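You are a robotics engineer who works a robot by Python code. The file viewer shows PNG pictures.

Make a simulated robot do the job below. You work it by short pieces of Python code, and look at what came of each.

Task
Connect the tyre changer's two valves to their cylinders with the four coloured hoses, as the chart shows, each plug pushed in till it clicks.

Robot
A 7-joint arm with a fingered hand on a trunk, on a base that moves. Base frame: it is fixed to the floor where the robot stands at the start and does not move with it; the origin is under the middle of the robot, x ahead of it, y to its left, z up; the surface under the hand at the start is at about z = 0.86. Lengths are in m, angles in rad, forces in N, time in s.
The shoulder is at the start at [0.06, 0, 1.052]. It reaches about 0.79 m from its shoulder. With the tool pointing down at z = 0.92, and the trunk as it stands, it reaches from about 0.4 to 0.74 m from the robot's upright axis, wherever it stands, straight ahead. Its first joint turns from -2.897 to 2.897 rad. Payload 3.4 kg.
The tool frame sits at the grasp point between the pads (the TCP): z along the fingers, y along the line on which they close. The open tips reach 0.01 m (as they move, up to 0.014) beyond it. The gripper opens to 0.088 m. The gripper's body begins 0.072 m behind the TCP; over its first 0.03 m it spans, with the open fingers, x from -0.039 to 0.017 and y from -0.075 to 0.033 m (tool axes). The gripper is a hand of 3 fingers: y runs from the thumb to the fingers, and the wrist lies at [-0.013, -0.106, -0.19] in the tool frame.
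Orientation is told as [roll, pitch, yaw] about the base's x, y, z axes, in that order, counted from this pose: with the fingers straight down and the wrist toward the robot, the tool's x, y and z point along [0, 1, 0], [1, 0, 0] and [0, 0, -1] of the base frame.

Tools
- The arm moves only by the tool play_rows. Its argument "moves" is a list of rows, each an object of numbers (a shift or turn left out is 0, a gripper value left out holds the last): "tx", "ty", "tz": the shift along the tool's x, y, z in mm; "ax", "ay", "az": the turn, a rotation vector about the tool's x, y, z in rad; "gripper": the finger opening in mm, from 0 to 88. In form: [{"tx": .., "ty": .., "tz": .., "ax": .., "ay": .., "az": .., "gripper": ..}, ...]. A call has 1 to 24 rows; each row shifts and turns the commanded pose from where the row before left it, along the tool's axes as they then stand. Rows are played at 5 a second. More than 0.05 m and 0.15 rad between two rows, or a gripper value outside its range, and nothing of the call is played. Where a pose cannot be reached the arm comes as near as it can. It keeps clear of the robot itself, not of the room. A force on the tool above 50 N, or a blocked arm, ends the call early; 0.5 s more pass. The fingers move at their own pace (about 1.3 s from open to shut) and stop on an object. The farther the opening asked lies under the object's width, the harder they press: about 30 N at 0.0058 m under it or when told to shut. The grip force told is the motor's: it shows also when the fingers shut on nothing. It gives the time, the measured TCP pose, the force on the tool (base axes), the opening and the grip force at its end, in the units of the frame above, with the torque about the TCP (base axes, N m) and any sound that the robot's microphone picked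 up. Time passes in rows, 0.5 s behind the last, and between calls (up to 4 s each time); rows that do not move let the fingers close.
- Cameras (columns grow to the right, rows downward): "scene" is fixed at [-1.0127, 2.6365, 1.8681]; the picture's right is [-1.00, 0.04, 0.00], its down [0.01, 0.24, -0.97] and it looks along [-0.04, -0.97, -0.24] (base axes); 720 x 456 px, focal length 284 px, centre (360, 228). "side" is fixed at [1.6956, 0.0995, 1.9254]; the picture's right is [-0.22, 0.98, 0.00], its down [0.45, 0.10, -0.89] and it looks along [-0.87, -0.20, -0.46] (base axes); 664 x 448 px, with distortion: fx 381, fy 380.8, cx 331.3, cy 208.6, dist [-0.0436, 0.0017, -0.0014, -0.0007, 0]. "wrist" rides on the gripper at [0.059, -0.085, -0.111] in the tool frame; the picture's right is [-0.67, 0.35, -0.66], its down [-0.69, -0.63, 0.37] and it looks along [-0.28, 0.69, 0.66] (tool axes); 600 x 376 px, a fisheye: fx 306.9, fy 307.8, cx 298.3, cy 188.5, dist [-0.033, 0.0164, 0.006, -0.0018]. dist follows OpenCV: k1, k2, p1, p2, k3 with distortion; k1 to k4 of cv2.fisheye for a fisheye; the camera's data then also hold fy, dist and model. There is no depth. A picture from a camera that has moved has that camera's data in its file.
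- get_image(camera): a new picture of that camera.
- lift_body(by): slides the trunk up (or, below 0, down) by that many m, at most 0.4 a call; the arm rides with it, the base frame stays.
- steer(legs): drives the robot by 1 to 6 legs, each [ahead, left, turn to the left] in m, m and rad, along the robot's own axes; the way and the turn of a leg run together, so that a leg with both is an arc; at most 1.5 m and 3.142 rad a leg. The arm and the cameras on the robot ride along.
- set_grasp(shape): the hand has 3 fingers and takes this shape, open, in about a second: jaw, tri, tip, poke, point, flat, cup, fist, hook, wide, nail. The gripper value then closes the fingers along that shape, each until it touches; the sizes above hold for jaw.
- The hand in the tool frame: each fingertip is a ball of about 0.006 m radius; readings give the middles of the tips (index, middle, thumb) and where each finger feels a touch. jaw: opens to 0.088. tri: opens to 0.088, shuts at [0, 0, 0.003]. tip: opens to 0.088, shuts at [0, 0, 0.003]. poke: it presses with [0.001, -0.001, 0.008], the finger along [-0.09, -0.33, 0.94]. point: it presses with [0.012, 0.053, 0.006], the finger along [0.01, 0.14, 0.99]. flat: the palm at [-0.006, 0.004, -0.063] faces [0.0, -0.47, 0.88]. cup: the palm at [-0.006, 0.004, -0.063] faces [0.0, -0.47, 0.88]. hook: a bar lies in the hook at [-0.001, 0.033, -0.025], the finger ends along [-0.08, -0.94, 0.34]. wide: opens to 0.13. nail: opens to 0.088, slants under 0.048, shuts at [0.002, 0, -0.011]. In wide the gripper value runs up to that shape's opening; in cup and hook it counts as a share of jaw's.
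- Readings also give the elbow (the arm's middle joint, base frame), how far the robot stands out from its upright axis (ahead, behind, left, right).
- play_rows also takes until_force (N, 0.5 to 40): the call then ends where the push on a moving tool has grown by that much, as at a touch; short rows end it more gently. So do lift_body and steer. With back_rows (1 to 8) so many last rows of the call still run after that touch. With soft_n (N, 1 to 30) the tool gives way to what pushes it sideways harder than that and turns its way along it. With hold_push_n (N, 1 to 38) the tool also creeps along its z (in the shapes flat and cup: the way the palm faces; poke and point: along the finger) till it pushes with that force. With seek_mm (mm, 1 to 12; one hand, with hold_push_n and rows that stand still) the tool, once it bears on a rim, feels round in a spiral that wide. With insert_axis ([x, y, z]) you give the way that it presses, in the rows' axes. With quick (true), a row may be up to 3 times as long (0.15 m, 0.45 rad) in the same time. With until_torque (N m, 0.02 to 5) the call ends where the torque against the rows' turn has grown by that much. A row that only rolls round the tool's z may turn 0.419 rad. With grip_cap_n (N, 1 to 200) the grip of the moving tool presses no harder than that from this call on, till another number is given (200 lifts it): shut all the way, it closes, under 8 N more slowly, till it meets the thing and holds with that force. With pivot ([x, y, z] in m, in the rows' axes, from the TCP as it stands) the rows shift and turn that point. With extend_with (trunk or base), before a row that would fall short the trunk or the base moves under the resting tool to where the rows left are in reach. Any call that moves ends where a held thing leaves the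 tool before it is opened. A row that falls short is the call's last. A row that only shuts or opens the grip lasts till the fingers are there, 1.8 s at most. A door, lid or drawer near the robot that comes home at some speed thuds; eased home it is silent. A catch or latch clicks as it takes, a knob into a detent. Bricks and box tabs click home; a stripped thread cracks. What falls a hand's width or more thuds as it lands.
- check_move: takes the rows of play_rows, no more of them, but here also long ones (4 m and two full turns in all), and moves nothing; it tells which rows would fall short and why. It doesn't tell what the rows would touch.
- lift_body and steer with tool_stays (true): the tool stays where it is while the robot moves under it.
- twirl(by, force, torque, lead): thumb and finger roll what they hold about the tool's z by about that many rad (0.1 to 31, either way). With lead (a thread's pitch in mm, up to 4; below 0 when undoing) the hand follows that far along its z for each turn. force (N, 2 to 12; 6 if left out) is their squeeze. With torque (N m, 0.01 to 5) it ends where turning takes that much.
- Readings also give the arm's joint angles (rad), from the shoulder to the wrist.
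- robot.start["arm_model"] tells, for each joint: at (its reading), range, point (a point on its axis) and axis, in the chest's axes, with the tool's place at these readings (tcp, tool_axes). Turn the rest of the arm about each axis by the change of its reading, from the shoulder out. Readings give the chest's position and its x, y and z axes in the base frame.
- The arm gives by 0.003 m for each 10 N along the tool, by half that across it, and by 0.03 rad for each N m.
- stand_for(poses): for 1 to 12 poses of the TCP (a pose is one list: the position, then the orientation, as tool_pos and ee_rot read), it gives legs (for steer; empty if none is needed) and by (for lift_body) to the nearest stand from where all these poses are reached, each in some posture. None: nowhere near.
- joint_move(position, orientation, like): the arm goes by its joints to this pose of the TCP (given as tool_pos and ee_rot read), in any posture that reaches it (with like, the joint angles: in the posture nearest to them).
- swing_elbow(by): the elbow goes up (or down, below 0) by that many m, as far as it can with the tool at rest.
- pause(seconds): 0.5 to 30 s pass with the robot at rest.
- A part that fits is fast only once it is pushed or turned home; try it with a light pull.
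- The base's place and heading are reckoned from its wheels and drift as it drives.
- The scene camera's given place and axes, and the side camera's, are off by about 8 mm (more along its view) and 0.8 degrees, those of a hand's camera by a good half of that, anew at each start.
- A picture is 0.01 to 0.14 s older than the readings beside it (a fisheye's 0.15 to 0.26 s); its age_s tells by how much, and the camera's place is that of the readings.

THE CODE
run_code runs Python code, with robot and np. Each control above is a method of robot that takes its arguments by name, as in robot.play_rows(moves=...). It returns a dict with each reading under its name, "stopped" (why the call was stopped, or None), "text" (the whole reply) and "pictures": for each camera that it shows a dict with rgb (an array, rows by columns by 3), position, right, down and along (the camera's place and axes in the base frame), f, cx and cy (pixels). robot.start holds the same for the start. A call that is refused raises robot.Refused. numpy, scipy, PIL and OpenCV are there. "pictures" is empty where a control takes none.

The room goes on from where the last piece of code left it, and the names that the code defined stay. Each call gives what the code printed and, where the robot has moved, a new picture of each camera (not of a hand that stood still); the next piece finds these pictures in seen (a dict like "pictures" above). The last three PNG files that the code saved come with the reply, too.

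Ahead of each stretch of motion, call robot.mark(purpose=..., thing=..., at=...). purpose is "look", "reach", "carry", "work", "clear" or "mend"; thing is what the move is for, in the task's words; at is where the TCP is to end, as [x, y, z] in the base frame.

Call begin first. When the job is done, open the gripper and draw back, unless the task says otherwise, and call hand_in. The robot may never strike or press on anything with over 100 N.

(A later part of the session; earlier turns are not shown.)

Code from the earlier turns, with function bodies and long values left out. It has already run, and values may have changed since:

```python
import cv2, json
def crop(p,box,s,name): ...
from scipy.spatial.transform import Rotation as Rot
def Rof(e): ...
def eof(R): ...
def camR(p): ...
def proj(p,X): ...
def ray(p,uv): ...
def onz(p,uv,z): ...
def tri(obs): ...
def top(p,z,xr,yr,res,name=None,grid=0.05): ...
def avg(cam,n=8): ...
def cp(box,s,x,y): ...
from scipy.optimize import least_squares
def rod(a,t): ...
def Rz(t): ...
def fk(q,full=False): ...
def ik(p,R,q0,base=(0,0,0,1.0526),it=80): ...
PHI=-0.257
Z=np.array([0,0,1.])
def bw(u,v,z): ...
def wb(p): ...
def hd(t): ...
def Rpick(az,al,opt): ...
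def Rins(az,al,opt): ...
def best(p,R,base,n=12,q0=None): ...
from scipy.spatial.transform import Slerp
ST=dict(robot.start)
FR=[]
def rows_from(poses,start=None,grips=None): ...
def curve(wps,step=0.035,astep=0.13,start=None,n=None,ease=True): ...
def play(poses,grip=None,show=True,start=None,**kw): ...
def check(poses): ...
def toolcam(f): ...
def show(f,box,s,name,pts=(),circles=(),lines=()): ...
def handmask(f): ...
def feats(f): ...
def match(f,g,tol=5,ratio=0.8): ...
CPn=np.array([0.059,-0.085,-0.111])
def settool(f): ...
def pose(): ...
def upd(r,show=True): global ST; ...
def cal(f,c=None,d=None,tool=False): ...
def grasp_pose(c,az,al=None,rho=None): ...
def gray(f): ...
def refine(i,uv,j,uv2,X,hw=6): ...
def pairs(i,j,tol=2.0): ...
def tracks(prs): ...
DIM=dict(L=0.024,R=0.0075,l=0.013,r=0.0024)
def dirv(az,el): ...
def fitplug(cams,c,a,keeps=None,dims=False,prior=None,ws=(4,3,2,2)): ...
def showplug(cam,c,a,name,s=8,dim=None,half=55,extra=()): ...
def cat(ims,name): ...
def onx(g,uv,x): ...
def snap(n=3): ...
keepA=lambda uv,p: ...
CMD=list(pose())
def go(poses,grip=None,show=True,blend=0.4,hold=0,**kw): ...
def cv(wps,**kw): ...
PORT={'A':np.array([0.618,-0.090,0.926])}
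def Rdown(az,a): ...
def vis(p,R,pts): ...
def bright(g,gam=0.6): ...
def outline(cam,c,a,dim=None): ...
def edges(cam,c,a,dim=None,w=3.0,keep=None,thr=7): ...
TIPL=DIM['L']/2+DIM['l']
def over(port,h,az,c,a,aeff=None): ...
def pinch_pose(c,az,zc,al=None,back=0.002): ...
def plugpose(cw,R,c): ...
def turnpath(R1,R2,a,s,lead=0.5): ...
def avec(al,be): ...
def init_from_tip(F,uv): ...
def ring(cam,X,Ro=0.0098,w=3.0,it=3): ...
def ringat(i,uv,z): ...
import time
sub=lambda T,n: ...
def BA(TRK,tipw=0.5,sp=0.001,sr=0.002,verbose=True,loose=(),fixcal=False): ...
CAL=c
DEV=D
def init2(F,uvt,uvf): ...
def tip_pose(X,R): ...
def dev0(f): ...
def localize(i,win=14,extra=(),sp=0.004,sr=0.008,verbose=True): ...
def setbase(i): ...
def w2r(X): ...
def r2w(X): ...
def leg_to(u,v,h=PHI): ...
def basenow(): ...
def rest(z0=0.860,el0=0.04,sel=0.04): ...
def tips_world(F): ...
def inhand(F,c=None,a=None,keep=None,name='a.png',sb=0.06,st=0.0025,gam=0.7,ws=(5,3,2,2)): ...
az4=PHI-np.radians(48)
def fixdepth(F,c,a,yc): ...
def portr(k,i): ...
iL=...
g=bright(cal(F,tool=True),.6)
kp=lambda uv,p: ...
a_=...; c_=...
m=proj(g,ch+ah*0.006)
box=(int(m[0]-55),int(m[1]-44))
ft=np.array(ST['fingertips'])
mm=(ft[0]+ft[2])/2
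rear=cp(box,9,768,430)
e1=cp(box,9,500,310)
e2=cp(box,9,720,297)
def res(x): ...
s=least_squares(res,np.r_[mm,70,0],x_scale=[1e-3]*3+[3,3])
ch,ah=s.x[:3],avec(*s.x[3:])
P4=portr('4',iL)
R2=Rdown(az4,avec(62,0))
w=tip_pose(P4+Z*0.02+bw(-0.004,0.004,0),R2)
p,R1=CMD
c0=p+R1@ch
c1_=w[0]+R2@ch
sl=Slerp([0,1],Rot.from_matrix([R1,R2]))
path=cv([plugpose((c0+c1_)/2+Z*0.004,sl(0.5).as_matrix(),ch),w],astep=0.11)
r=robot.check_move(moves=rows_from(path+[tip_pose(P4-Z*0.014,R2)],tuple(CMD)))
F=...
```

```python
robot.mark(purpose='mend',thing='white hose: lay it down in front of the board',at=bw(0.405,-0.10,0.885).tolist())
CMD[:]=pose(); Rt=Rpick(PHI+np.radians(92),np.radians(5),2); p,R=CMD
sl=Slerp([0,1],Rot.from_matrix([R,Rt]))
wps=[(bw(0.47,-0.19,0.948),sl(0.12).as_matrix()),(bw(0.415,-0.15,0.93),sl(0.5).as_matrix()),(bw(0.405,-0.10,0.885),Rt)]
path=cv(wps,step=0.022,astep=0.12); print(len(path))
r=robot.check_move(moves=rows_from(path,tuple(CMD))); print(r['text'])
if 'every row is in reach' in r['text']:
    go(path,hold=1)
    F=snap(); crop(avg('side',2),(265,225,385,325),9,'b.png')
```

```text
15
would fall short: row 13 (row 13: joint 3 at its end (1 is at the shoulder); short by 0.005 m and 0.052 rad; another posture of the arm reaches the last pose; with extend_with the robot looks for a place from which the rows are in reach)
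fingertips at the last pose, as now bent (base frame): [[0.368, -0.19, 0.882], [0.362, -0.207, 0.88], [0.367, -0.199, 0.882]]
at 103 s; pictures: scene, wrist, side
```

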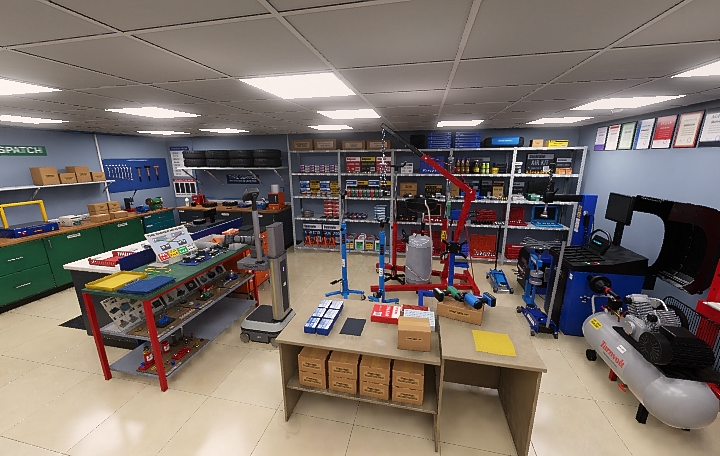

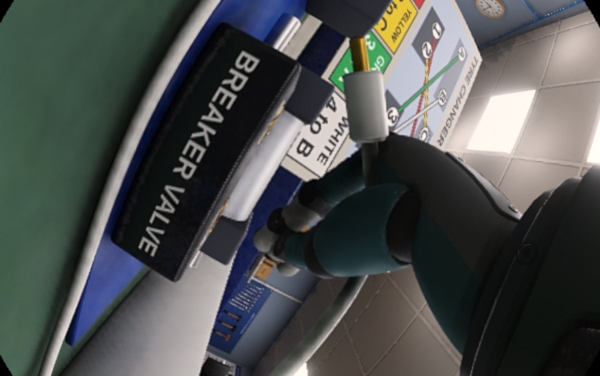

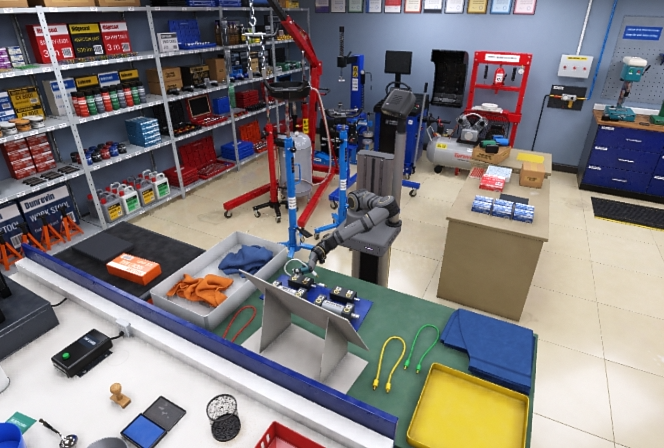

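```python
def ok(poses,show=True):
    if len(poses)>24: poses=[poses[i] for i in np.unique(np.round(np.linspace(0,len(poses)-1,24)).astype(int))]
    t=robot.check_move(moves=rows_from(poses,tuple(CMD)))['text']; g_='every row is in reach' in t
    if show and not g_: print(t.split('\n')[0])
    return g_
for azd,vv in ((92,-0.10),(105,-0.09),(115,-0.08),(100,-0.04)):
    Rt=Rpick(PHI+np.radians(azd),np.radians(0),2); sl=Slerp([0,1],Rot.from_matrix([R,Rt]))
    wps=[(bw(0.47,-0.19,0.948),sl(0.12).as_matrix()),(bw(0.415,vv-0.04,0.93),sl(0.5).as_matrix()),(bw(0.408,vv,0.887),Rt)]
    path=cv(wps,step=0.02,astep=0.09); o=ok(path); print(azd,vv,len(path),o)
    if o: break
if o:
    go(path,hold=1)
    F=snap(); crop(avg('side',2),(265,225,385,325),9,'b.png')
```

```text
92 -0.1 18 True
time_s: 110.1
contact_force: [-0.2, 0.9, -0.7]
moment: [-0.05, 0.0, -0.03]
finger_gap: 0.0
grasp_force: 10.0
fingertips: [[0.0063, -0.0008, 0.0029], [-0.0101, -0.0019, 0.0032], [-0.0014, 0.0009, 0.0018]]
joint angles: [2.447, -0.356, 2.571, 2.14, 0.99, 0.101, -0.777]
elbow: [0.0433, -0.1262, 1.2872]
at [ 0.3683 -0.2007  0.8862] off mm [-0.9 -0.2 -0.8] rot [ 0.002 -0.    -0.002]
at 110 s; pictures: scene, wrist, side, b.png
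```

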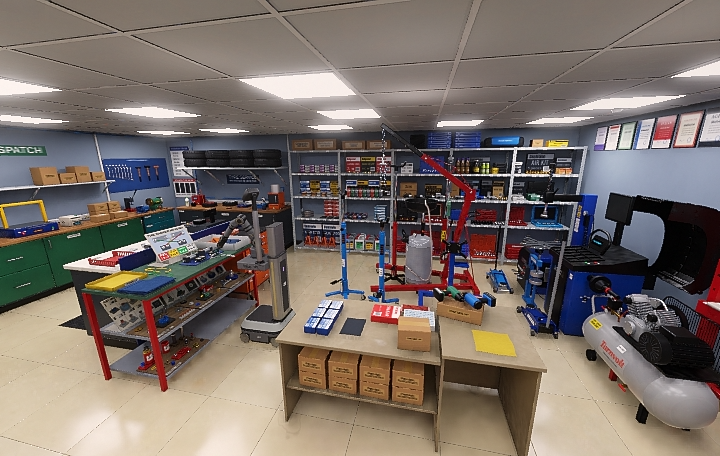

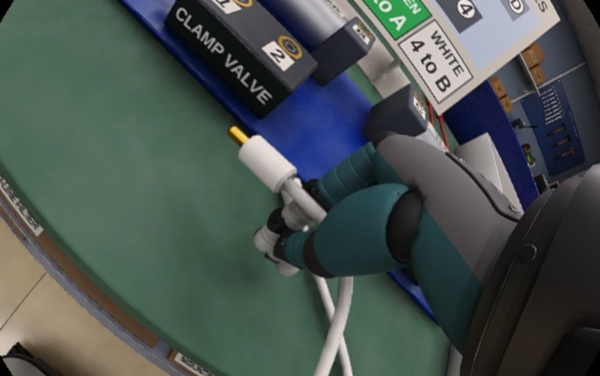

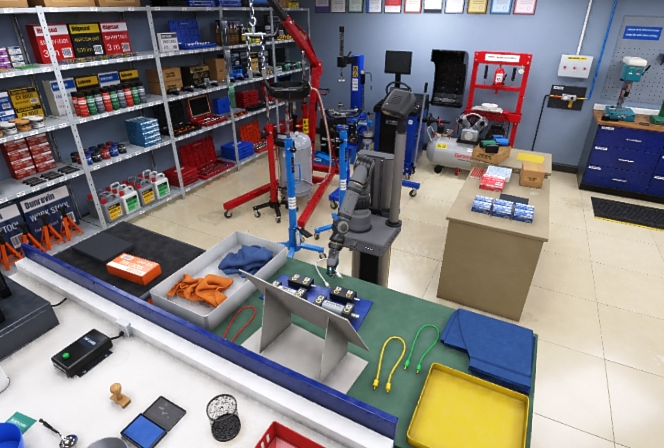

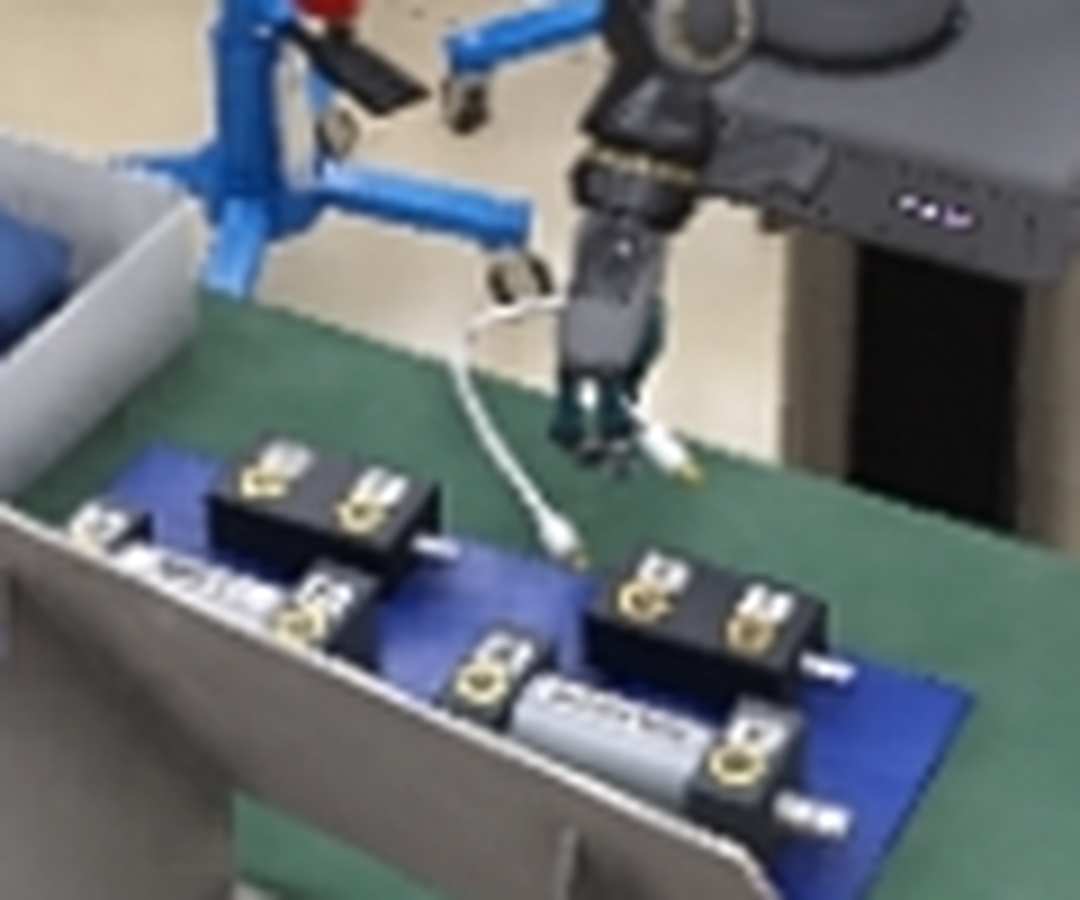

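```python
Sx=avg('side',4); Cx=avg('scene',4); F=snap()
crop(Sx,(300,235,365,300),15,'a.png'); crop(Cx,(185,235,245,285),18,'b.png'); crop(bright(F,.8),(200,100,500,376),4,'c.png')
```

```text
at 110 s; pictures: a.png, b.png, c.png
```

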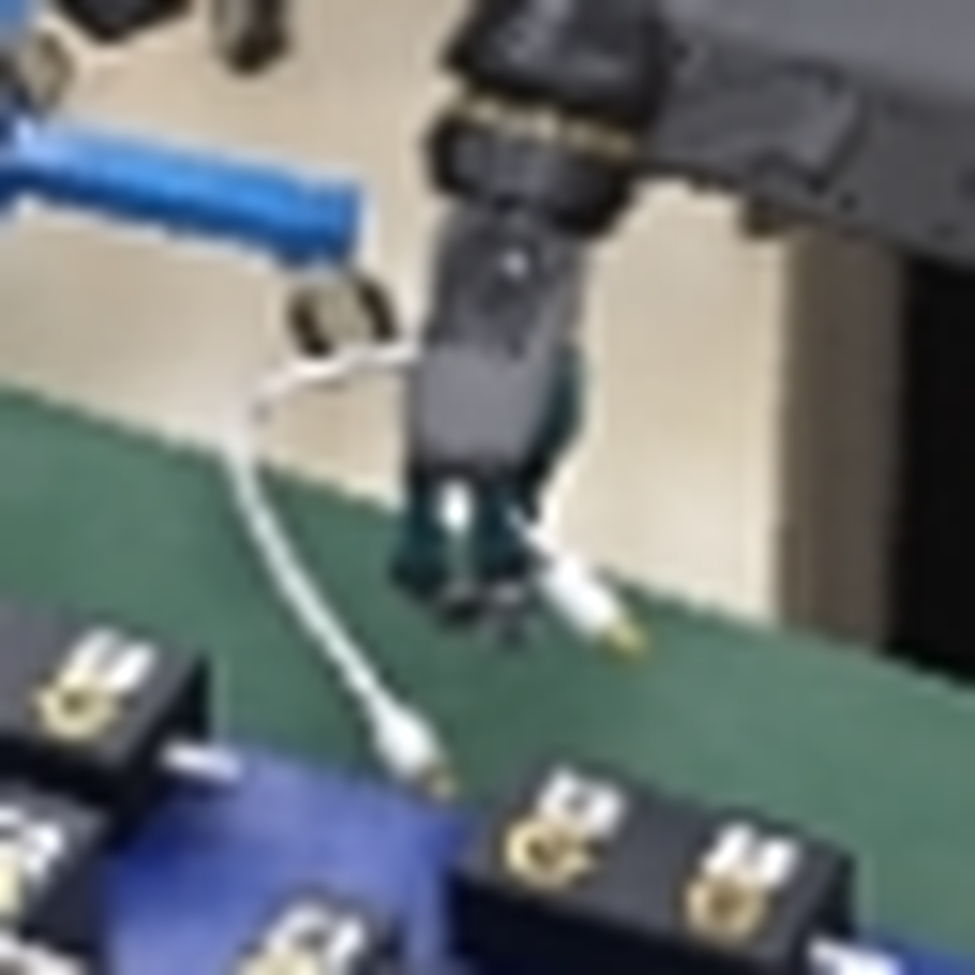

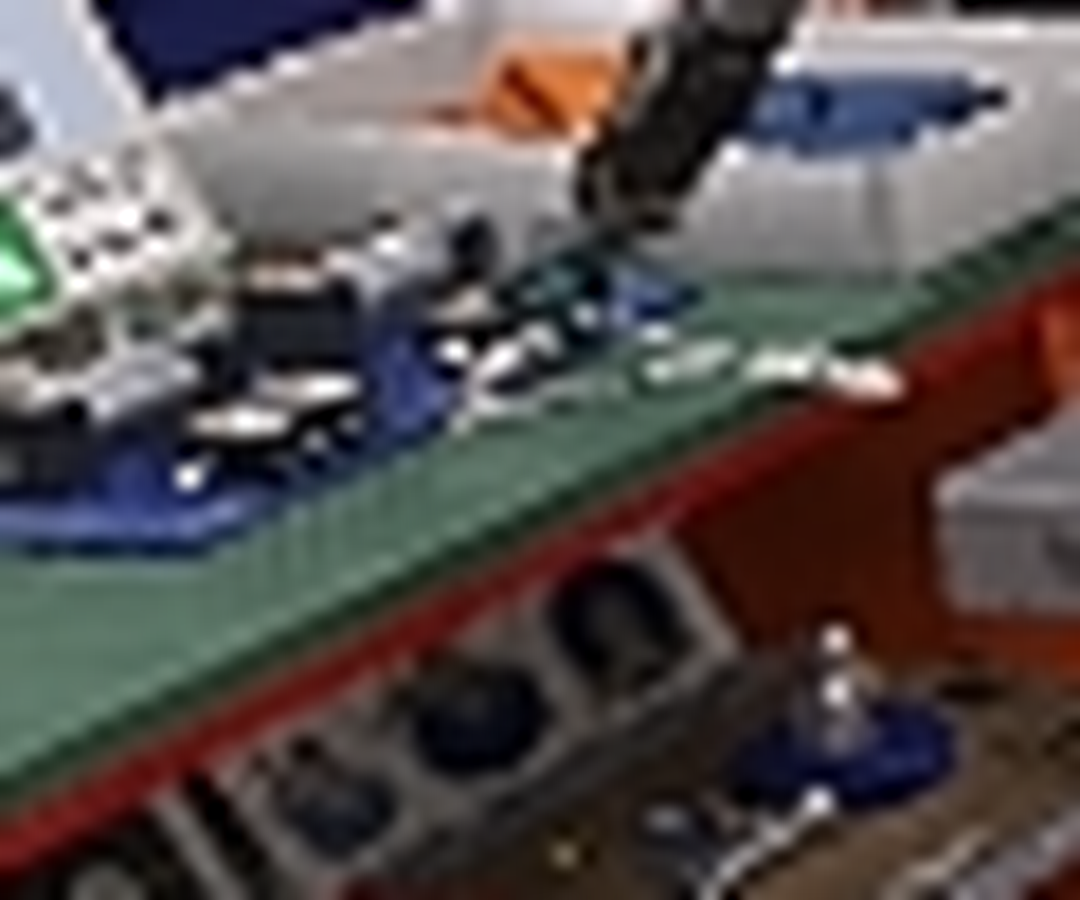

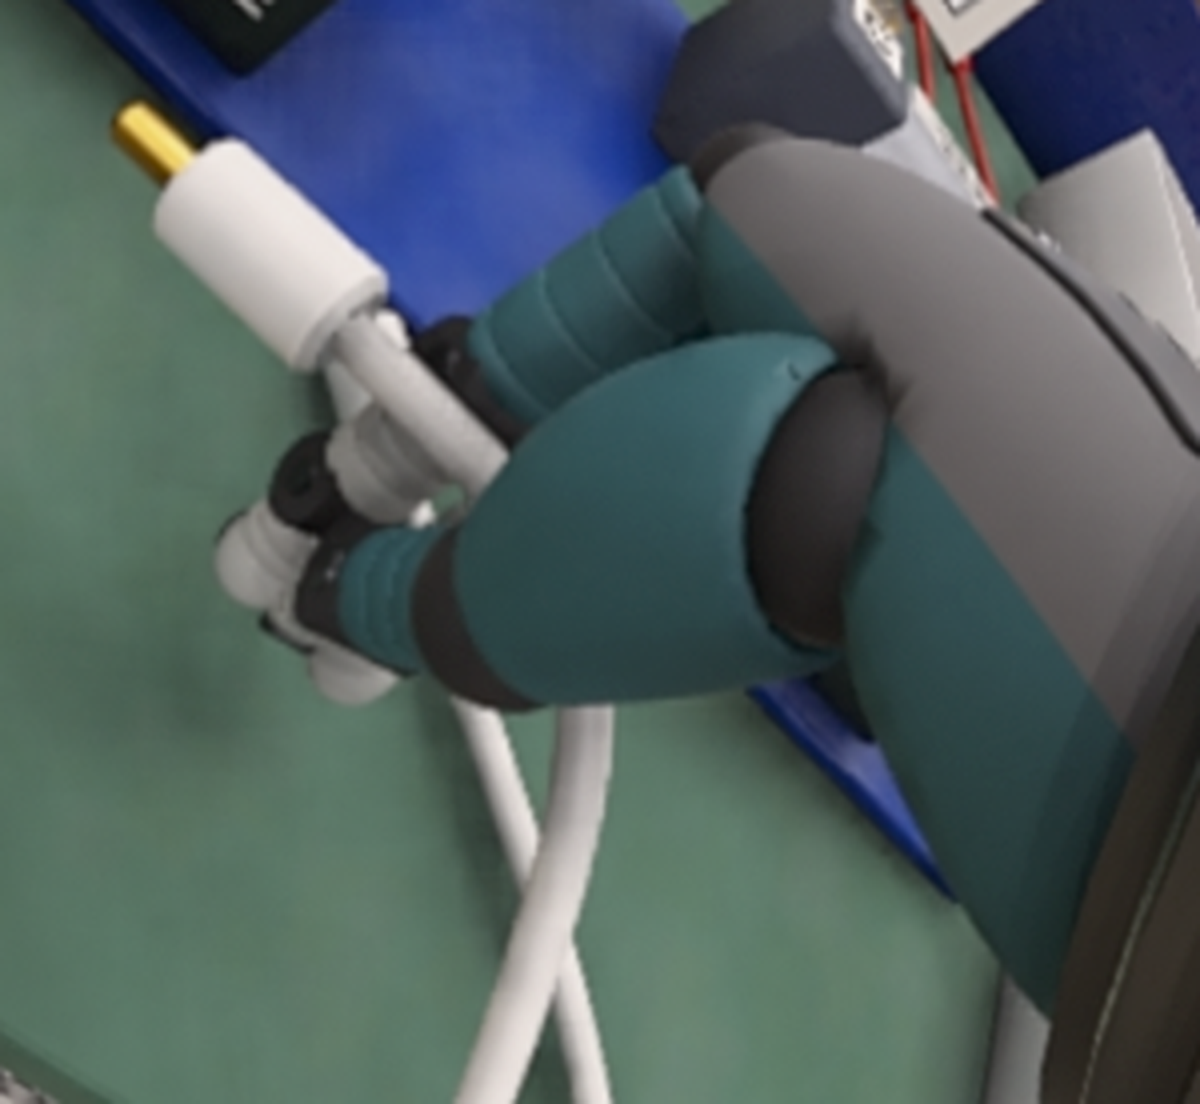

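```python
CMD[:]=pose(); p,R=CMD
wps=[(bw(0.412,0.0,0.888),Rz(0.1)@R),(bw(0.42,0.11,0.885),Rz(0.05)@R),(bw(0.46,0.185,0.878),Rz(-0.15)@R)]
path=cv(wps,step=0.022,astep=0.09); print(len(path))
if ok(path):
    go(path,hold=1)
    F=snap(); Sx=avg('side',3); crop(Sx,(300,250,420,335),9,'a.png'); top(Sx,0.864,(0.25,0.7),(-0.35,0.25),0.0006,'b.png')
```

```text
15
time_s: 113.8
contact_force: [-0.4, -0.5, -0.6]
moment: [0.0, -0.01, -0.04]
finger_gap: 0.0
grasp_force: 10.1
fingertips: [[0.0063, -0.0008, 0.0029], [-0.0101, -0.0019, 0.0032], [-0.0014, 0.0009, 0.0018]]
joint angles: [1.826, -1.316, 1.906, 1.103, 0.86, 0.822, 0.555]
elbow: [0.0817, 0.0449, 1.1078]
at [0.493  0.0626 0.8783] off mm [1.1 0.6 0.3] rot [-0.005  0.001  0.001]
at 114 s; pictures: scene, wrist, side, a.png, b.png
```

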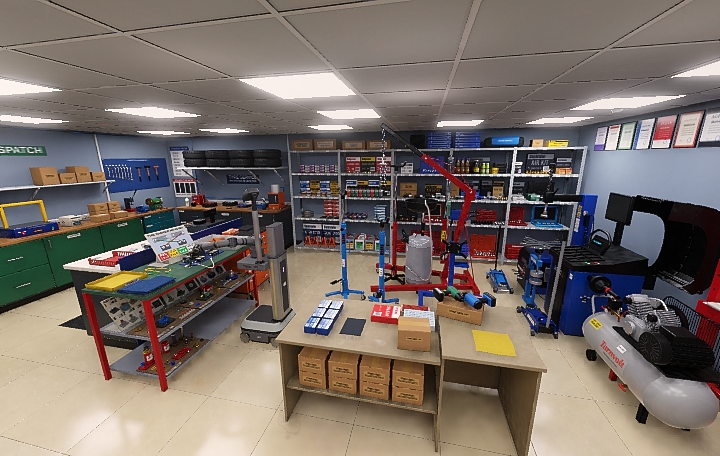

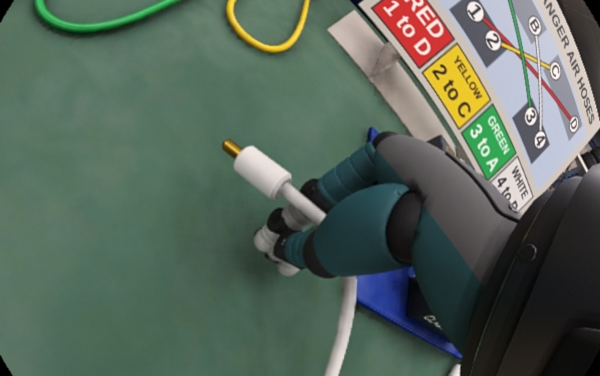

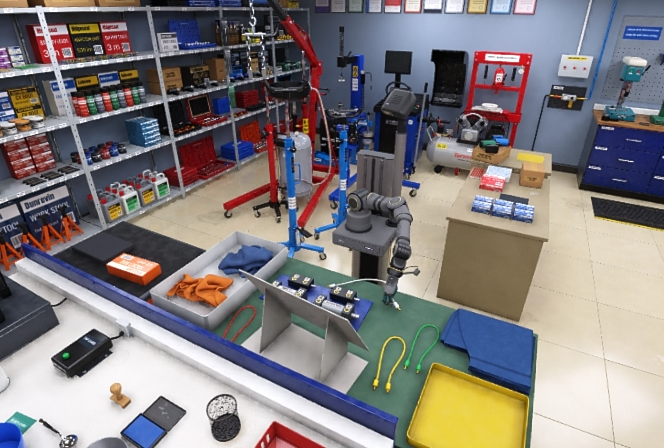

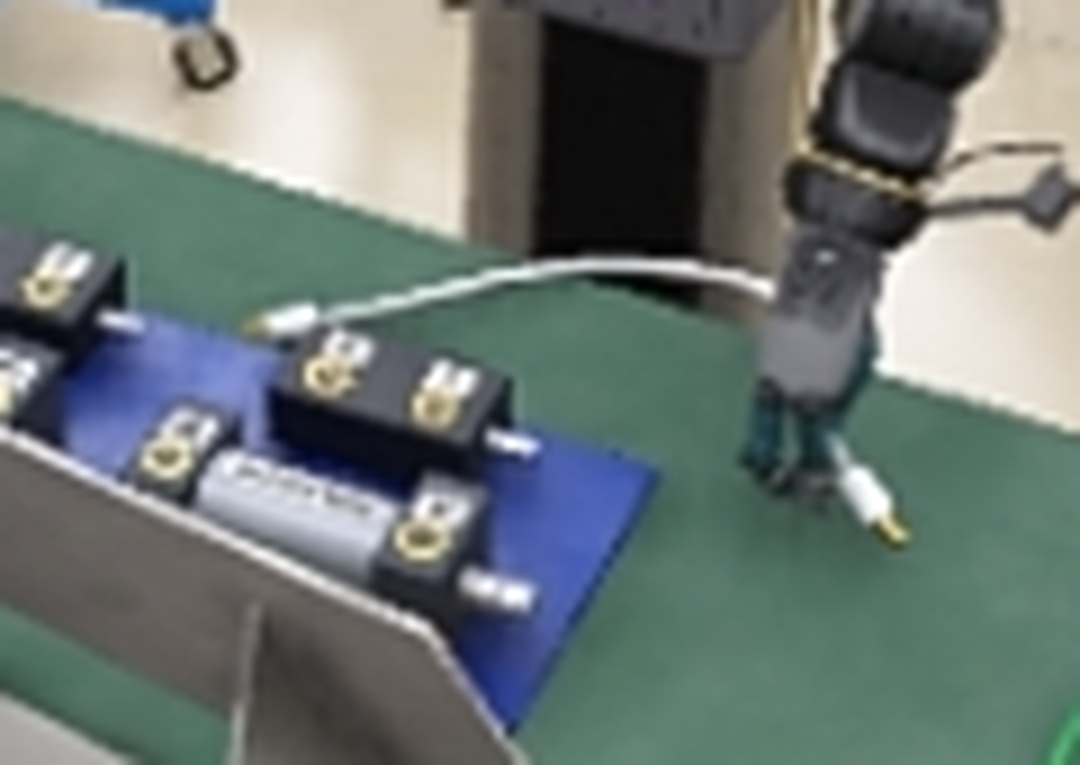

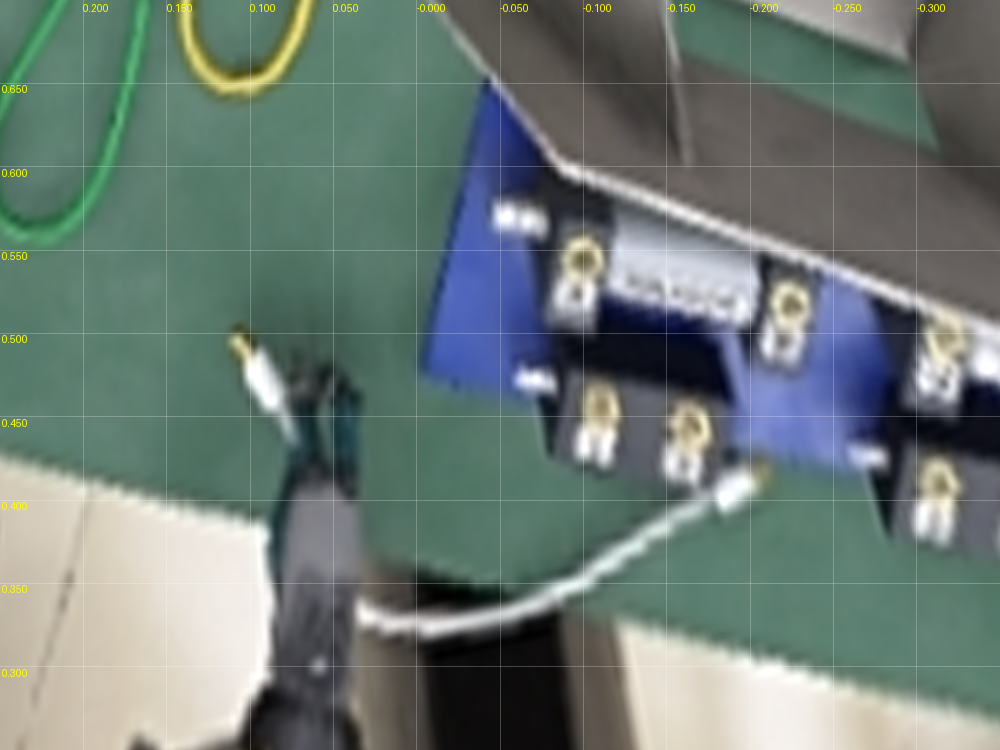

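```python
p,R=CMD
w=(bw(0.497,0.2,0.874),Rz(0.15)@R); path=cv([w],step=0.02)
up=curve([(w[0]+Z*0.045+bw(-0.01,0,0),w[1])],start=w,step=0.015)
if ok(path+up):
    go(path+[w]*4+up,grip=[None]*len(path)+[45]*(4+len(up)),hold=1,grip_cap_n=200)
    F=snap(); Sx=avg('side',3); crop(F,(0,0,600,376),2,'a.png'); top(Sx,0.864,(0.25,0.7),(-0.35,0.25),0.0006,'b.png')
```

```text
time_s: 117.6
contact_force: [-0.2, 0.4, 0.2]
moment: [0.02, -0.02, -0.01]
finger_gap: 0.0435
grasp_force: 0.2
fingertips: [[0.0056, 0.0279, 0.003], [-0.0088, 0.0284, 0.0026], [0.0003, -0.0289, 0.0033]]
joint angles: [1.981, -1.278, 1.939, 0.878, 0.869, 0.888, 0.415]
elbow: [0.1113, 0.0183, 1.1182]
at [0.5223 0.0711 0.9183] off mm [ 0.5  1.5 -0.7] rot [ 0.003  0.004 -0.001]
at 118 s; pictures: scene, wrist, side, a.png, b.png
```

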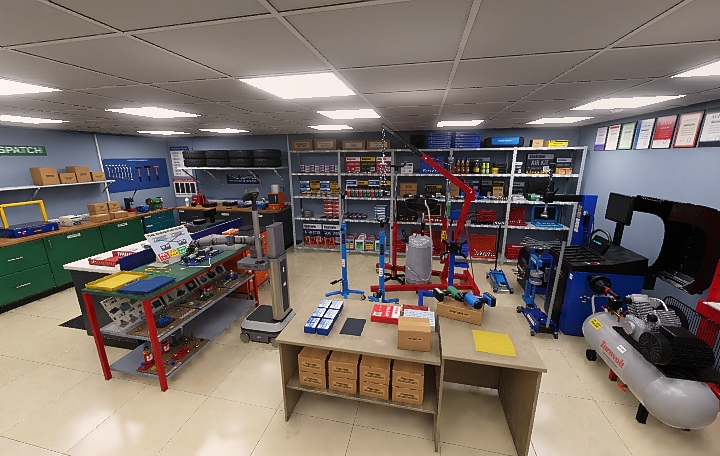

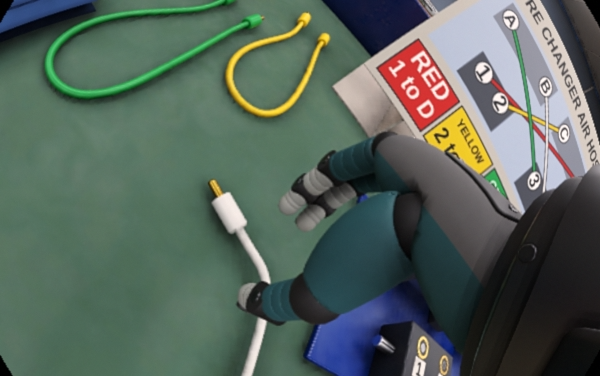

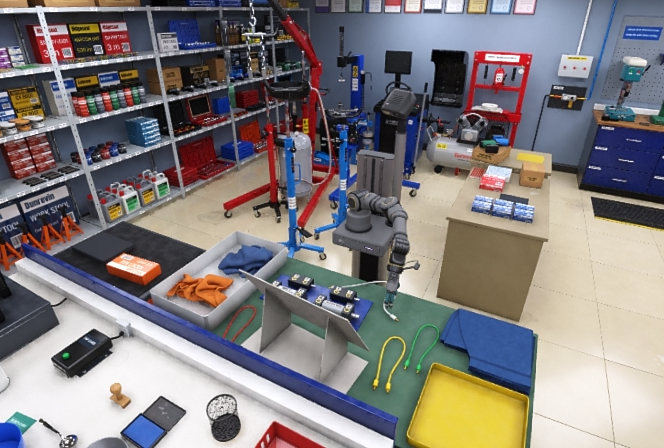

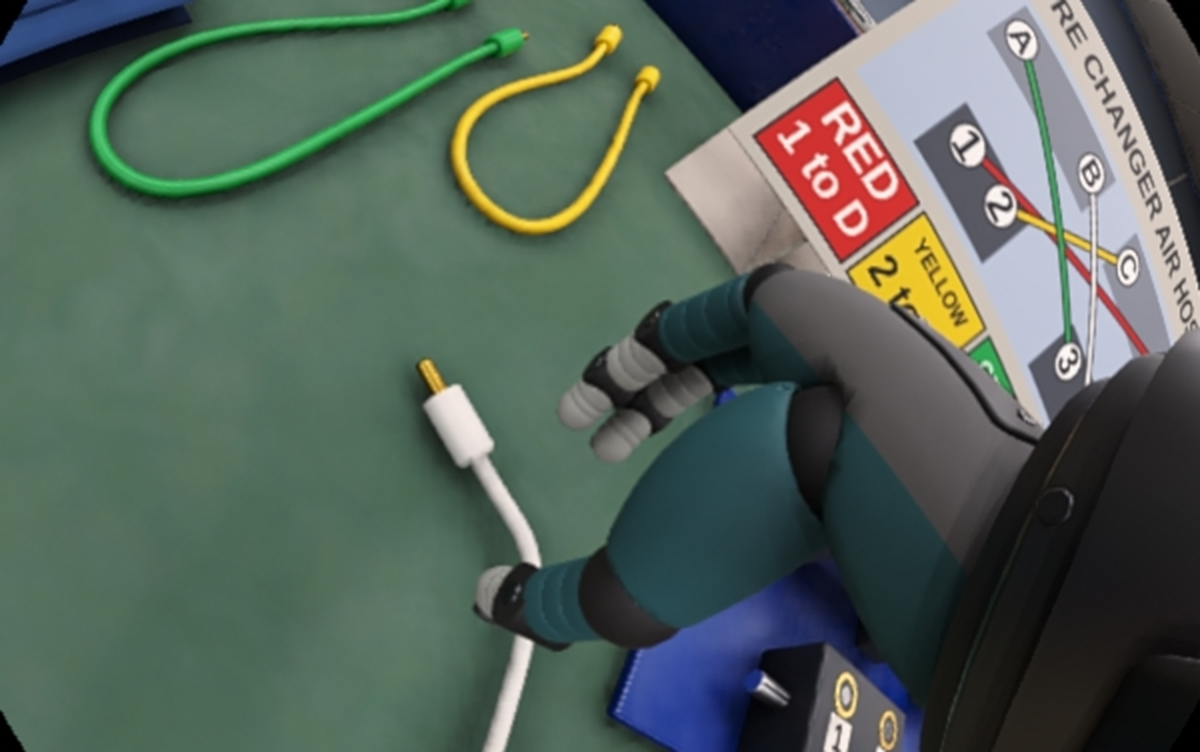

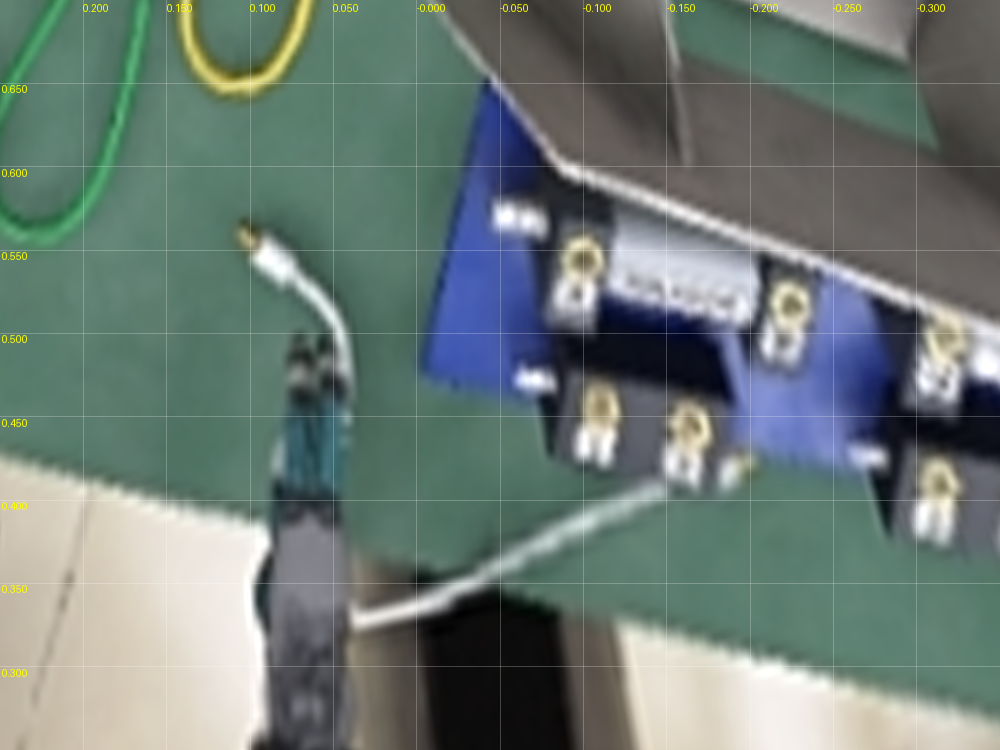

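```python
p,R=pose(); T=lambda q:p+R@np.array(q)
im=show(Sx,(375,235,435,325),12,'a.png',pts=[T(CPn+CAL[:3]),T([0.0056,0.0279,0.003]),T([-0.0088,0.0284,0.0026]),T([0.08,-0.095,-0.121]),T([0.07,-0.095,-0.121])])
def sil(cam,C,A):
    """silhouette pixels and normals for many plug poses at once"""
    L,R,l,r=DIM['L'],DIM['R'],DIM['l'],0.00265
    w=cam['position']-C; wa=(w*A).sum(1,keepdims=True); wp=w-wa*A; dd=np.linalg.norm(wp,axis=1,keepdims=True); wp=wp/dd; s=np.cross(A,wp); X=[];N=[];W=[]
    for sg in (1,-1):
        n=wp*(R/dd)+sg*s
        for t in (np.linspace(-0.010,0.0105,9)): X.append(C+A*t+R*n);N.append(n);W.append(0)
        n=sg*s
        for t in np.linspace(L/2+.003,L/2+l-.002,6): X.append(C+A*t+r*n);N.append(n);W.append(1)
    k=-np.tanh((wa-L/2-l)/0.004)
    for t in (-.6,-.3,0,.3,.6): X.append(C+A*(L/2+l)+r*.7*(k*wp*np.cos(t)+s*np.sin(t)));N.append(A);W.append(2)
    k=-np.tanh((wa-L/2)/0.004)
    for t in (-1.0,-.8,-.6,.6,.8,1.0): X.append(C+A*L/2+R*.92*(k*wp*np.cos(t)+s*np.sin(t)));N.append(A);W.append(3)
    X=np.stack(X,1);N=np.stack(N,1); uv=proj(cam,X); nn=proj(cam,X+N*1e-4)-uv; nn/=np.linalg.norm(nn,axis=2,keepdims=True); return uv,nn,np.array(W)
def quickfit(f,c0,a0,wide=True):
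    """the plug in the hand: swivel about y, slip along it and across it, from a known start"""
    g=cal(f,tool=True); x0,y0,x1,y1=200,170,330,300
    I=(255*(f['rgb'][y0:y1,x0:x1]/255.)**0.6).astype(np.float32); I=cv2.GaussianBlur(I,(0,0),0.7)
    Gx=cv2.Sobel(I,cv2.CV_32F,1,0,ksize=3)/8; Gy=cv2.Sobel(I,cv2.CV_32F,0,1,ksize=3)/8; Y=((I[...,0]+I[...,1])/2-I[...,2])/(I.mean(2)+30)
    th=proj(g,np.array(ST['fingertips'][2])); al0=np.arctan2(a0[2],a0[0]); be0=np.arcsin(a0[1])
    def sample(M,uv): return cv2.remap(M,(uv[...,0]-x0).astype(np.float32),(uv[...,1]-y0).astype(np.float32),cv2.INTER_LINEAR)
    def mk(Q):
        al=al0+np.radians(Q[:,0]); A=np.c_[np.cos(al)*np.cos(be0),np.full(len(al),np.sin(be0)),np.sin(al)*np.cos(be0)]; n=np.c_[-np.sin(al),0*al,np.cos(al)]
        return c0+(A*Q[:,1:2]+n*Q[:,2:3])*1e-3,A
    def score(Q):
        C,A=mk(Q); uv,nn,W=sil(g,C,A); G=sample(Gx,uv)*nn[...,:1]+sample(Gy,uv)*nn[...,1:]
        e=np.linalg.norm(G,axis=2)/1.7; pin=(W==1)|(W==2)
        e[:,pin]=np.maximum(G[:,pin,2],0)*0.7+np.maximum(G[:,pin,2]-G[:,pin,0],0)*0.7+0.4*e[:,pin]
        e=e/(e+10); hid=(np.linalg.norm(uv-th,axis=2)<17)|((uv[...,0]>th[0])&(uv[...,1]>th[1]-11)); e[hid]=0.25
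        ax=proj(g,C[:,None]+A[:,None]*np.array([0.015,0.018,0.021,0.0235])[None,:,None]); br=np.clip(sample(Y,ax)/0.25,0,1).mean(1)
        return e.sum(1)+6*br-0.25*(Q[:,1]/1.5)**2-0.25*(Q[:,2]/1.5)**2-0.3*np.abs(Q[:,0])/10,br
    gr=lambda *v: np.stack(np.meshgrid(*v,indexing='ij'),-1).reshape(-1,3)
    Q=gr(np.arange(-36,61,2.) if wide else np.arange(-10,11,2.),[-1.,0,1],np.arange(-3,3.1,1)); s,br=score(Q); q=Q[s.argmax()]
    Q=q+gr(np.arange(-3,3.1,.75),np.arange(-1.2,1.3,.3),np.arange(-1,1.1,.25)); s,br=score(Q); i=s.argmax(); C,A=mk(Q[i:i+1])
    return C[0],A[0],Q[i],s[i],br[i]
# try it on the frames of the last carry
js=[i for i,f in enumerate(FR) if abs(f['st']['time_s']-79.2)<.05 or abs(f['st']['time_s']-83.0)<.05 or abs(f['st']['time_s']-25.3)<.05]; ims=[]; ST_=ST
for j in js:
    ST=FR[j]['st']; t0=time.time(); c_,a_,q,s,br=quickfit(FR[j],np.array([0.0006,-0.0005,0.0028]),avec(15,-3.5)); print(j,q,round(s,1),round(br,2),round(time.time()-t0,2),np.round((c_+a_*TIPL)*1000,1))
    ims.append(showplug(bright(cal(FR[j],tool=True),.7),c_,a_,None,s=4,half=45))
ST=ST_; cat(ims,'b.png')
```

```text
12 [-5.00000000e-01  2.22044605e-16  1.75000000e+00] 30.3 1.0 0.09 [24.3 -2.  10.7]
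13 [-1.25  0.3   1.75] 30.0 1.0 0.06 [24.7 -2.  10.5]
32 [7.50000000e-01 2.22044605e-16 0.00000000e+00] 33.3 1.0 0.06 [24.6 -2.   9.6]
33 [ 1.25000000e+00  2.22044605e-16 -1.00000000e+00] 29.8 1.0 0.05 [24.9 -2.   8.8]
at 118 s; pictures: a.png, b.png
```

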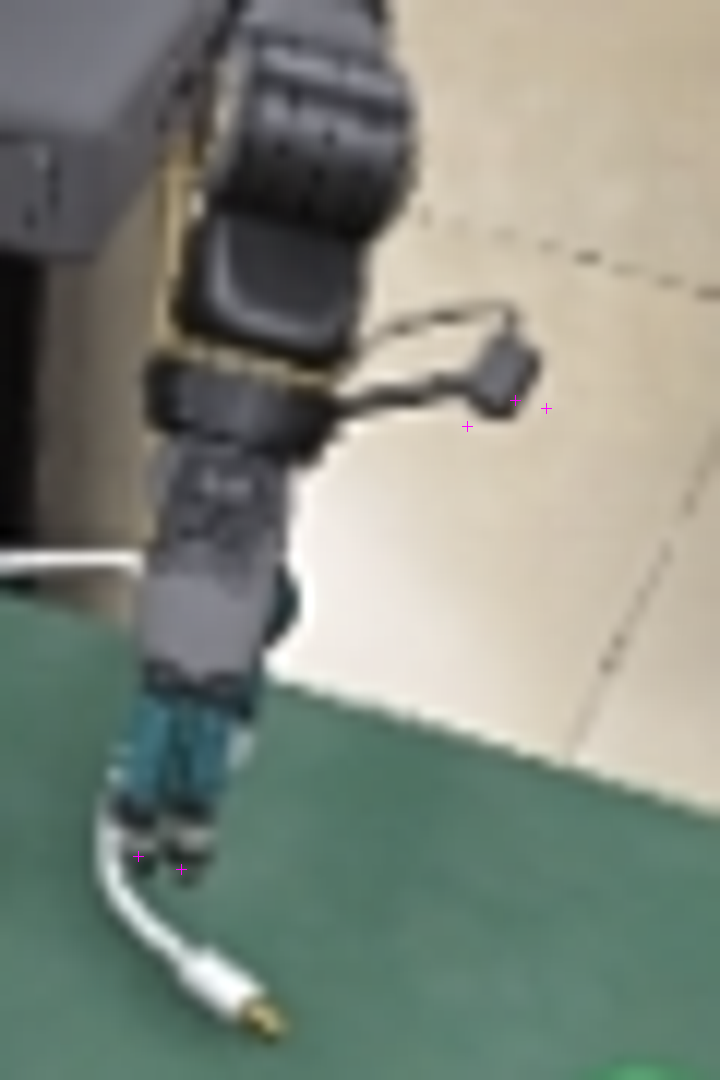

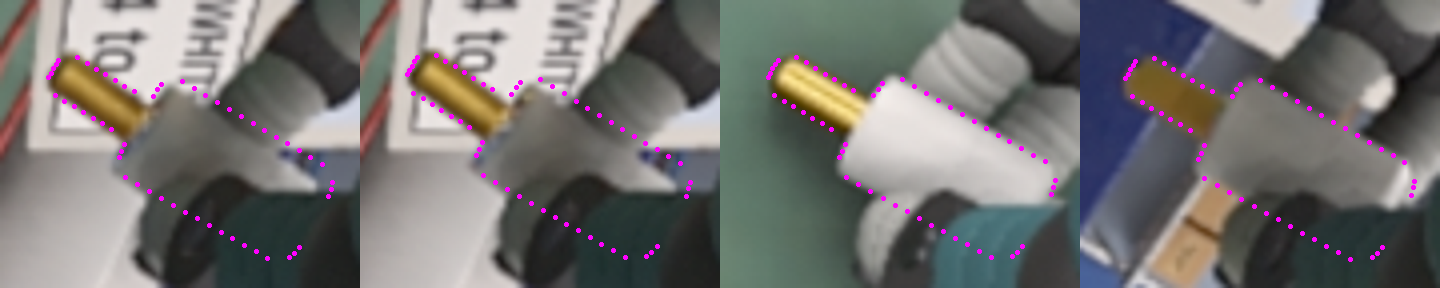

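```python
F=snap(); S=avg('side',6); SC=avg('scene',4)
crop(bright(F,0.8),(0,0,600,376),2,'a.png')
crop(S,(150,120,520,400),3,'b.png')
top(S,0.865,(0.3,1.0),(-0.65,0.4),0.001,'c.png')
print(ST['text'])
```

```text
time_s: 117.6
tool_pos: [0.5221, 0.0714, 0.9169]
ee_rot: [0.002, 0.006, -0.224]
contact_force: [-0.2, 0.4, 0.2]
moment: [0.02, -0.02, -0.01]
finger_gap: 0.0435
grasp_force: 0.2
shape: jaw
fingertips: [[0.0056, 0.0279, 0.003], [-0.0088, 0.0284, 0.0026], [0.0003, -0.0289, 0.0033]]
joint angles: [1.981, -1.278, 1.939, 0.878, 0.869, 0.888, 0.415]
elbow: [0.1113, 0.0183, 1.1182]
joints allow a turn about the tool's z of: [0.349, -1.222]
trunk travel left (down, up): [-0.527, 0.063]
robot x, y, heading: [-0.1292, -0.1436, -0.258]
stands out: [0.632, 0.276, 0.447, 0.273]
chest position: [-0.13, -0.1415, 1.0538]
chest axes: [[0.9664, -0.257, 0.0002], [0.257, 0.9664, -0.0014], [0.0002, 0.0013, 1.0]]
at 118 s; pictures: a.png, b.png, c.png
```

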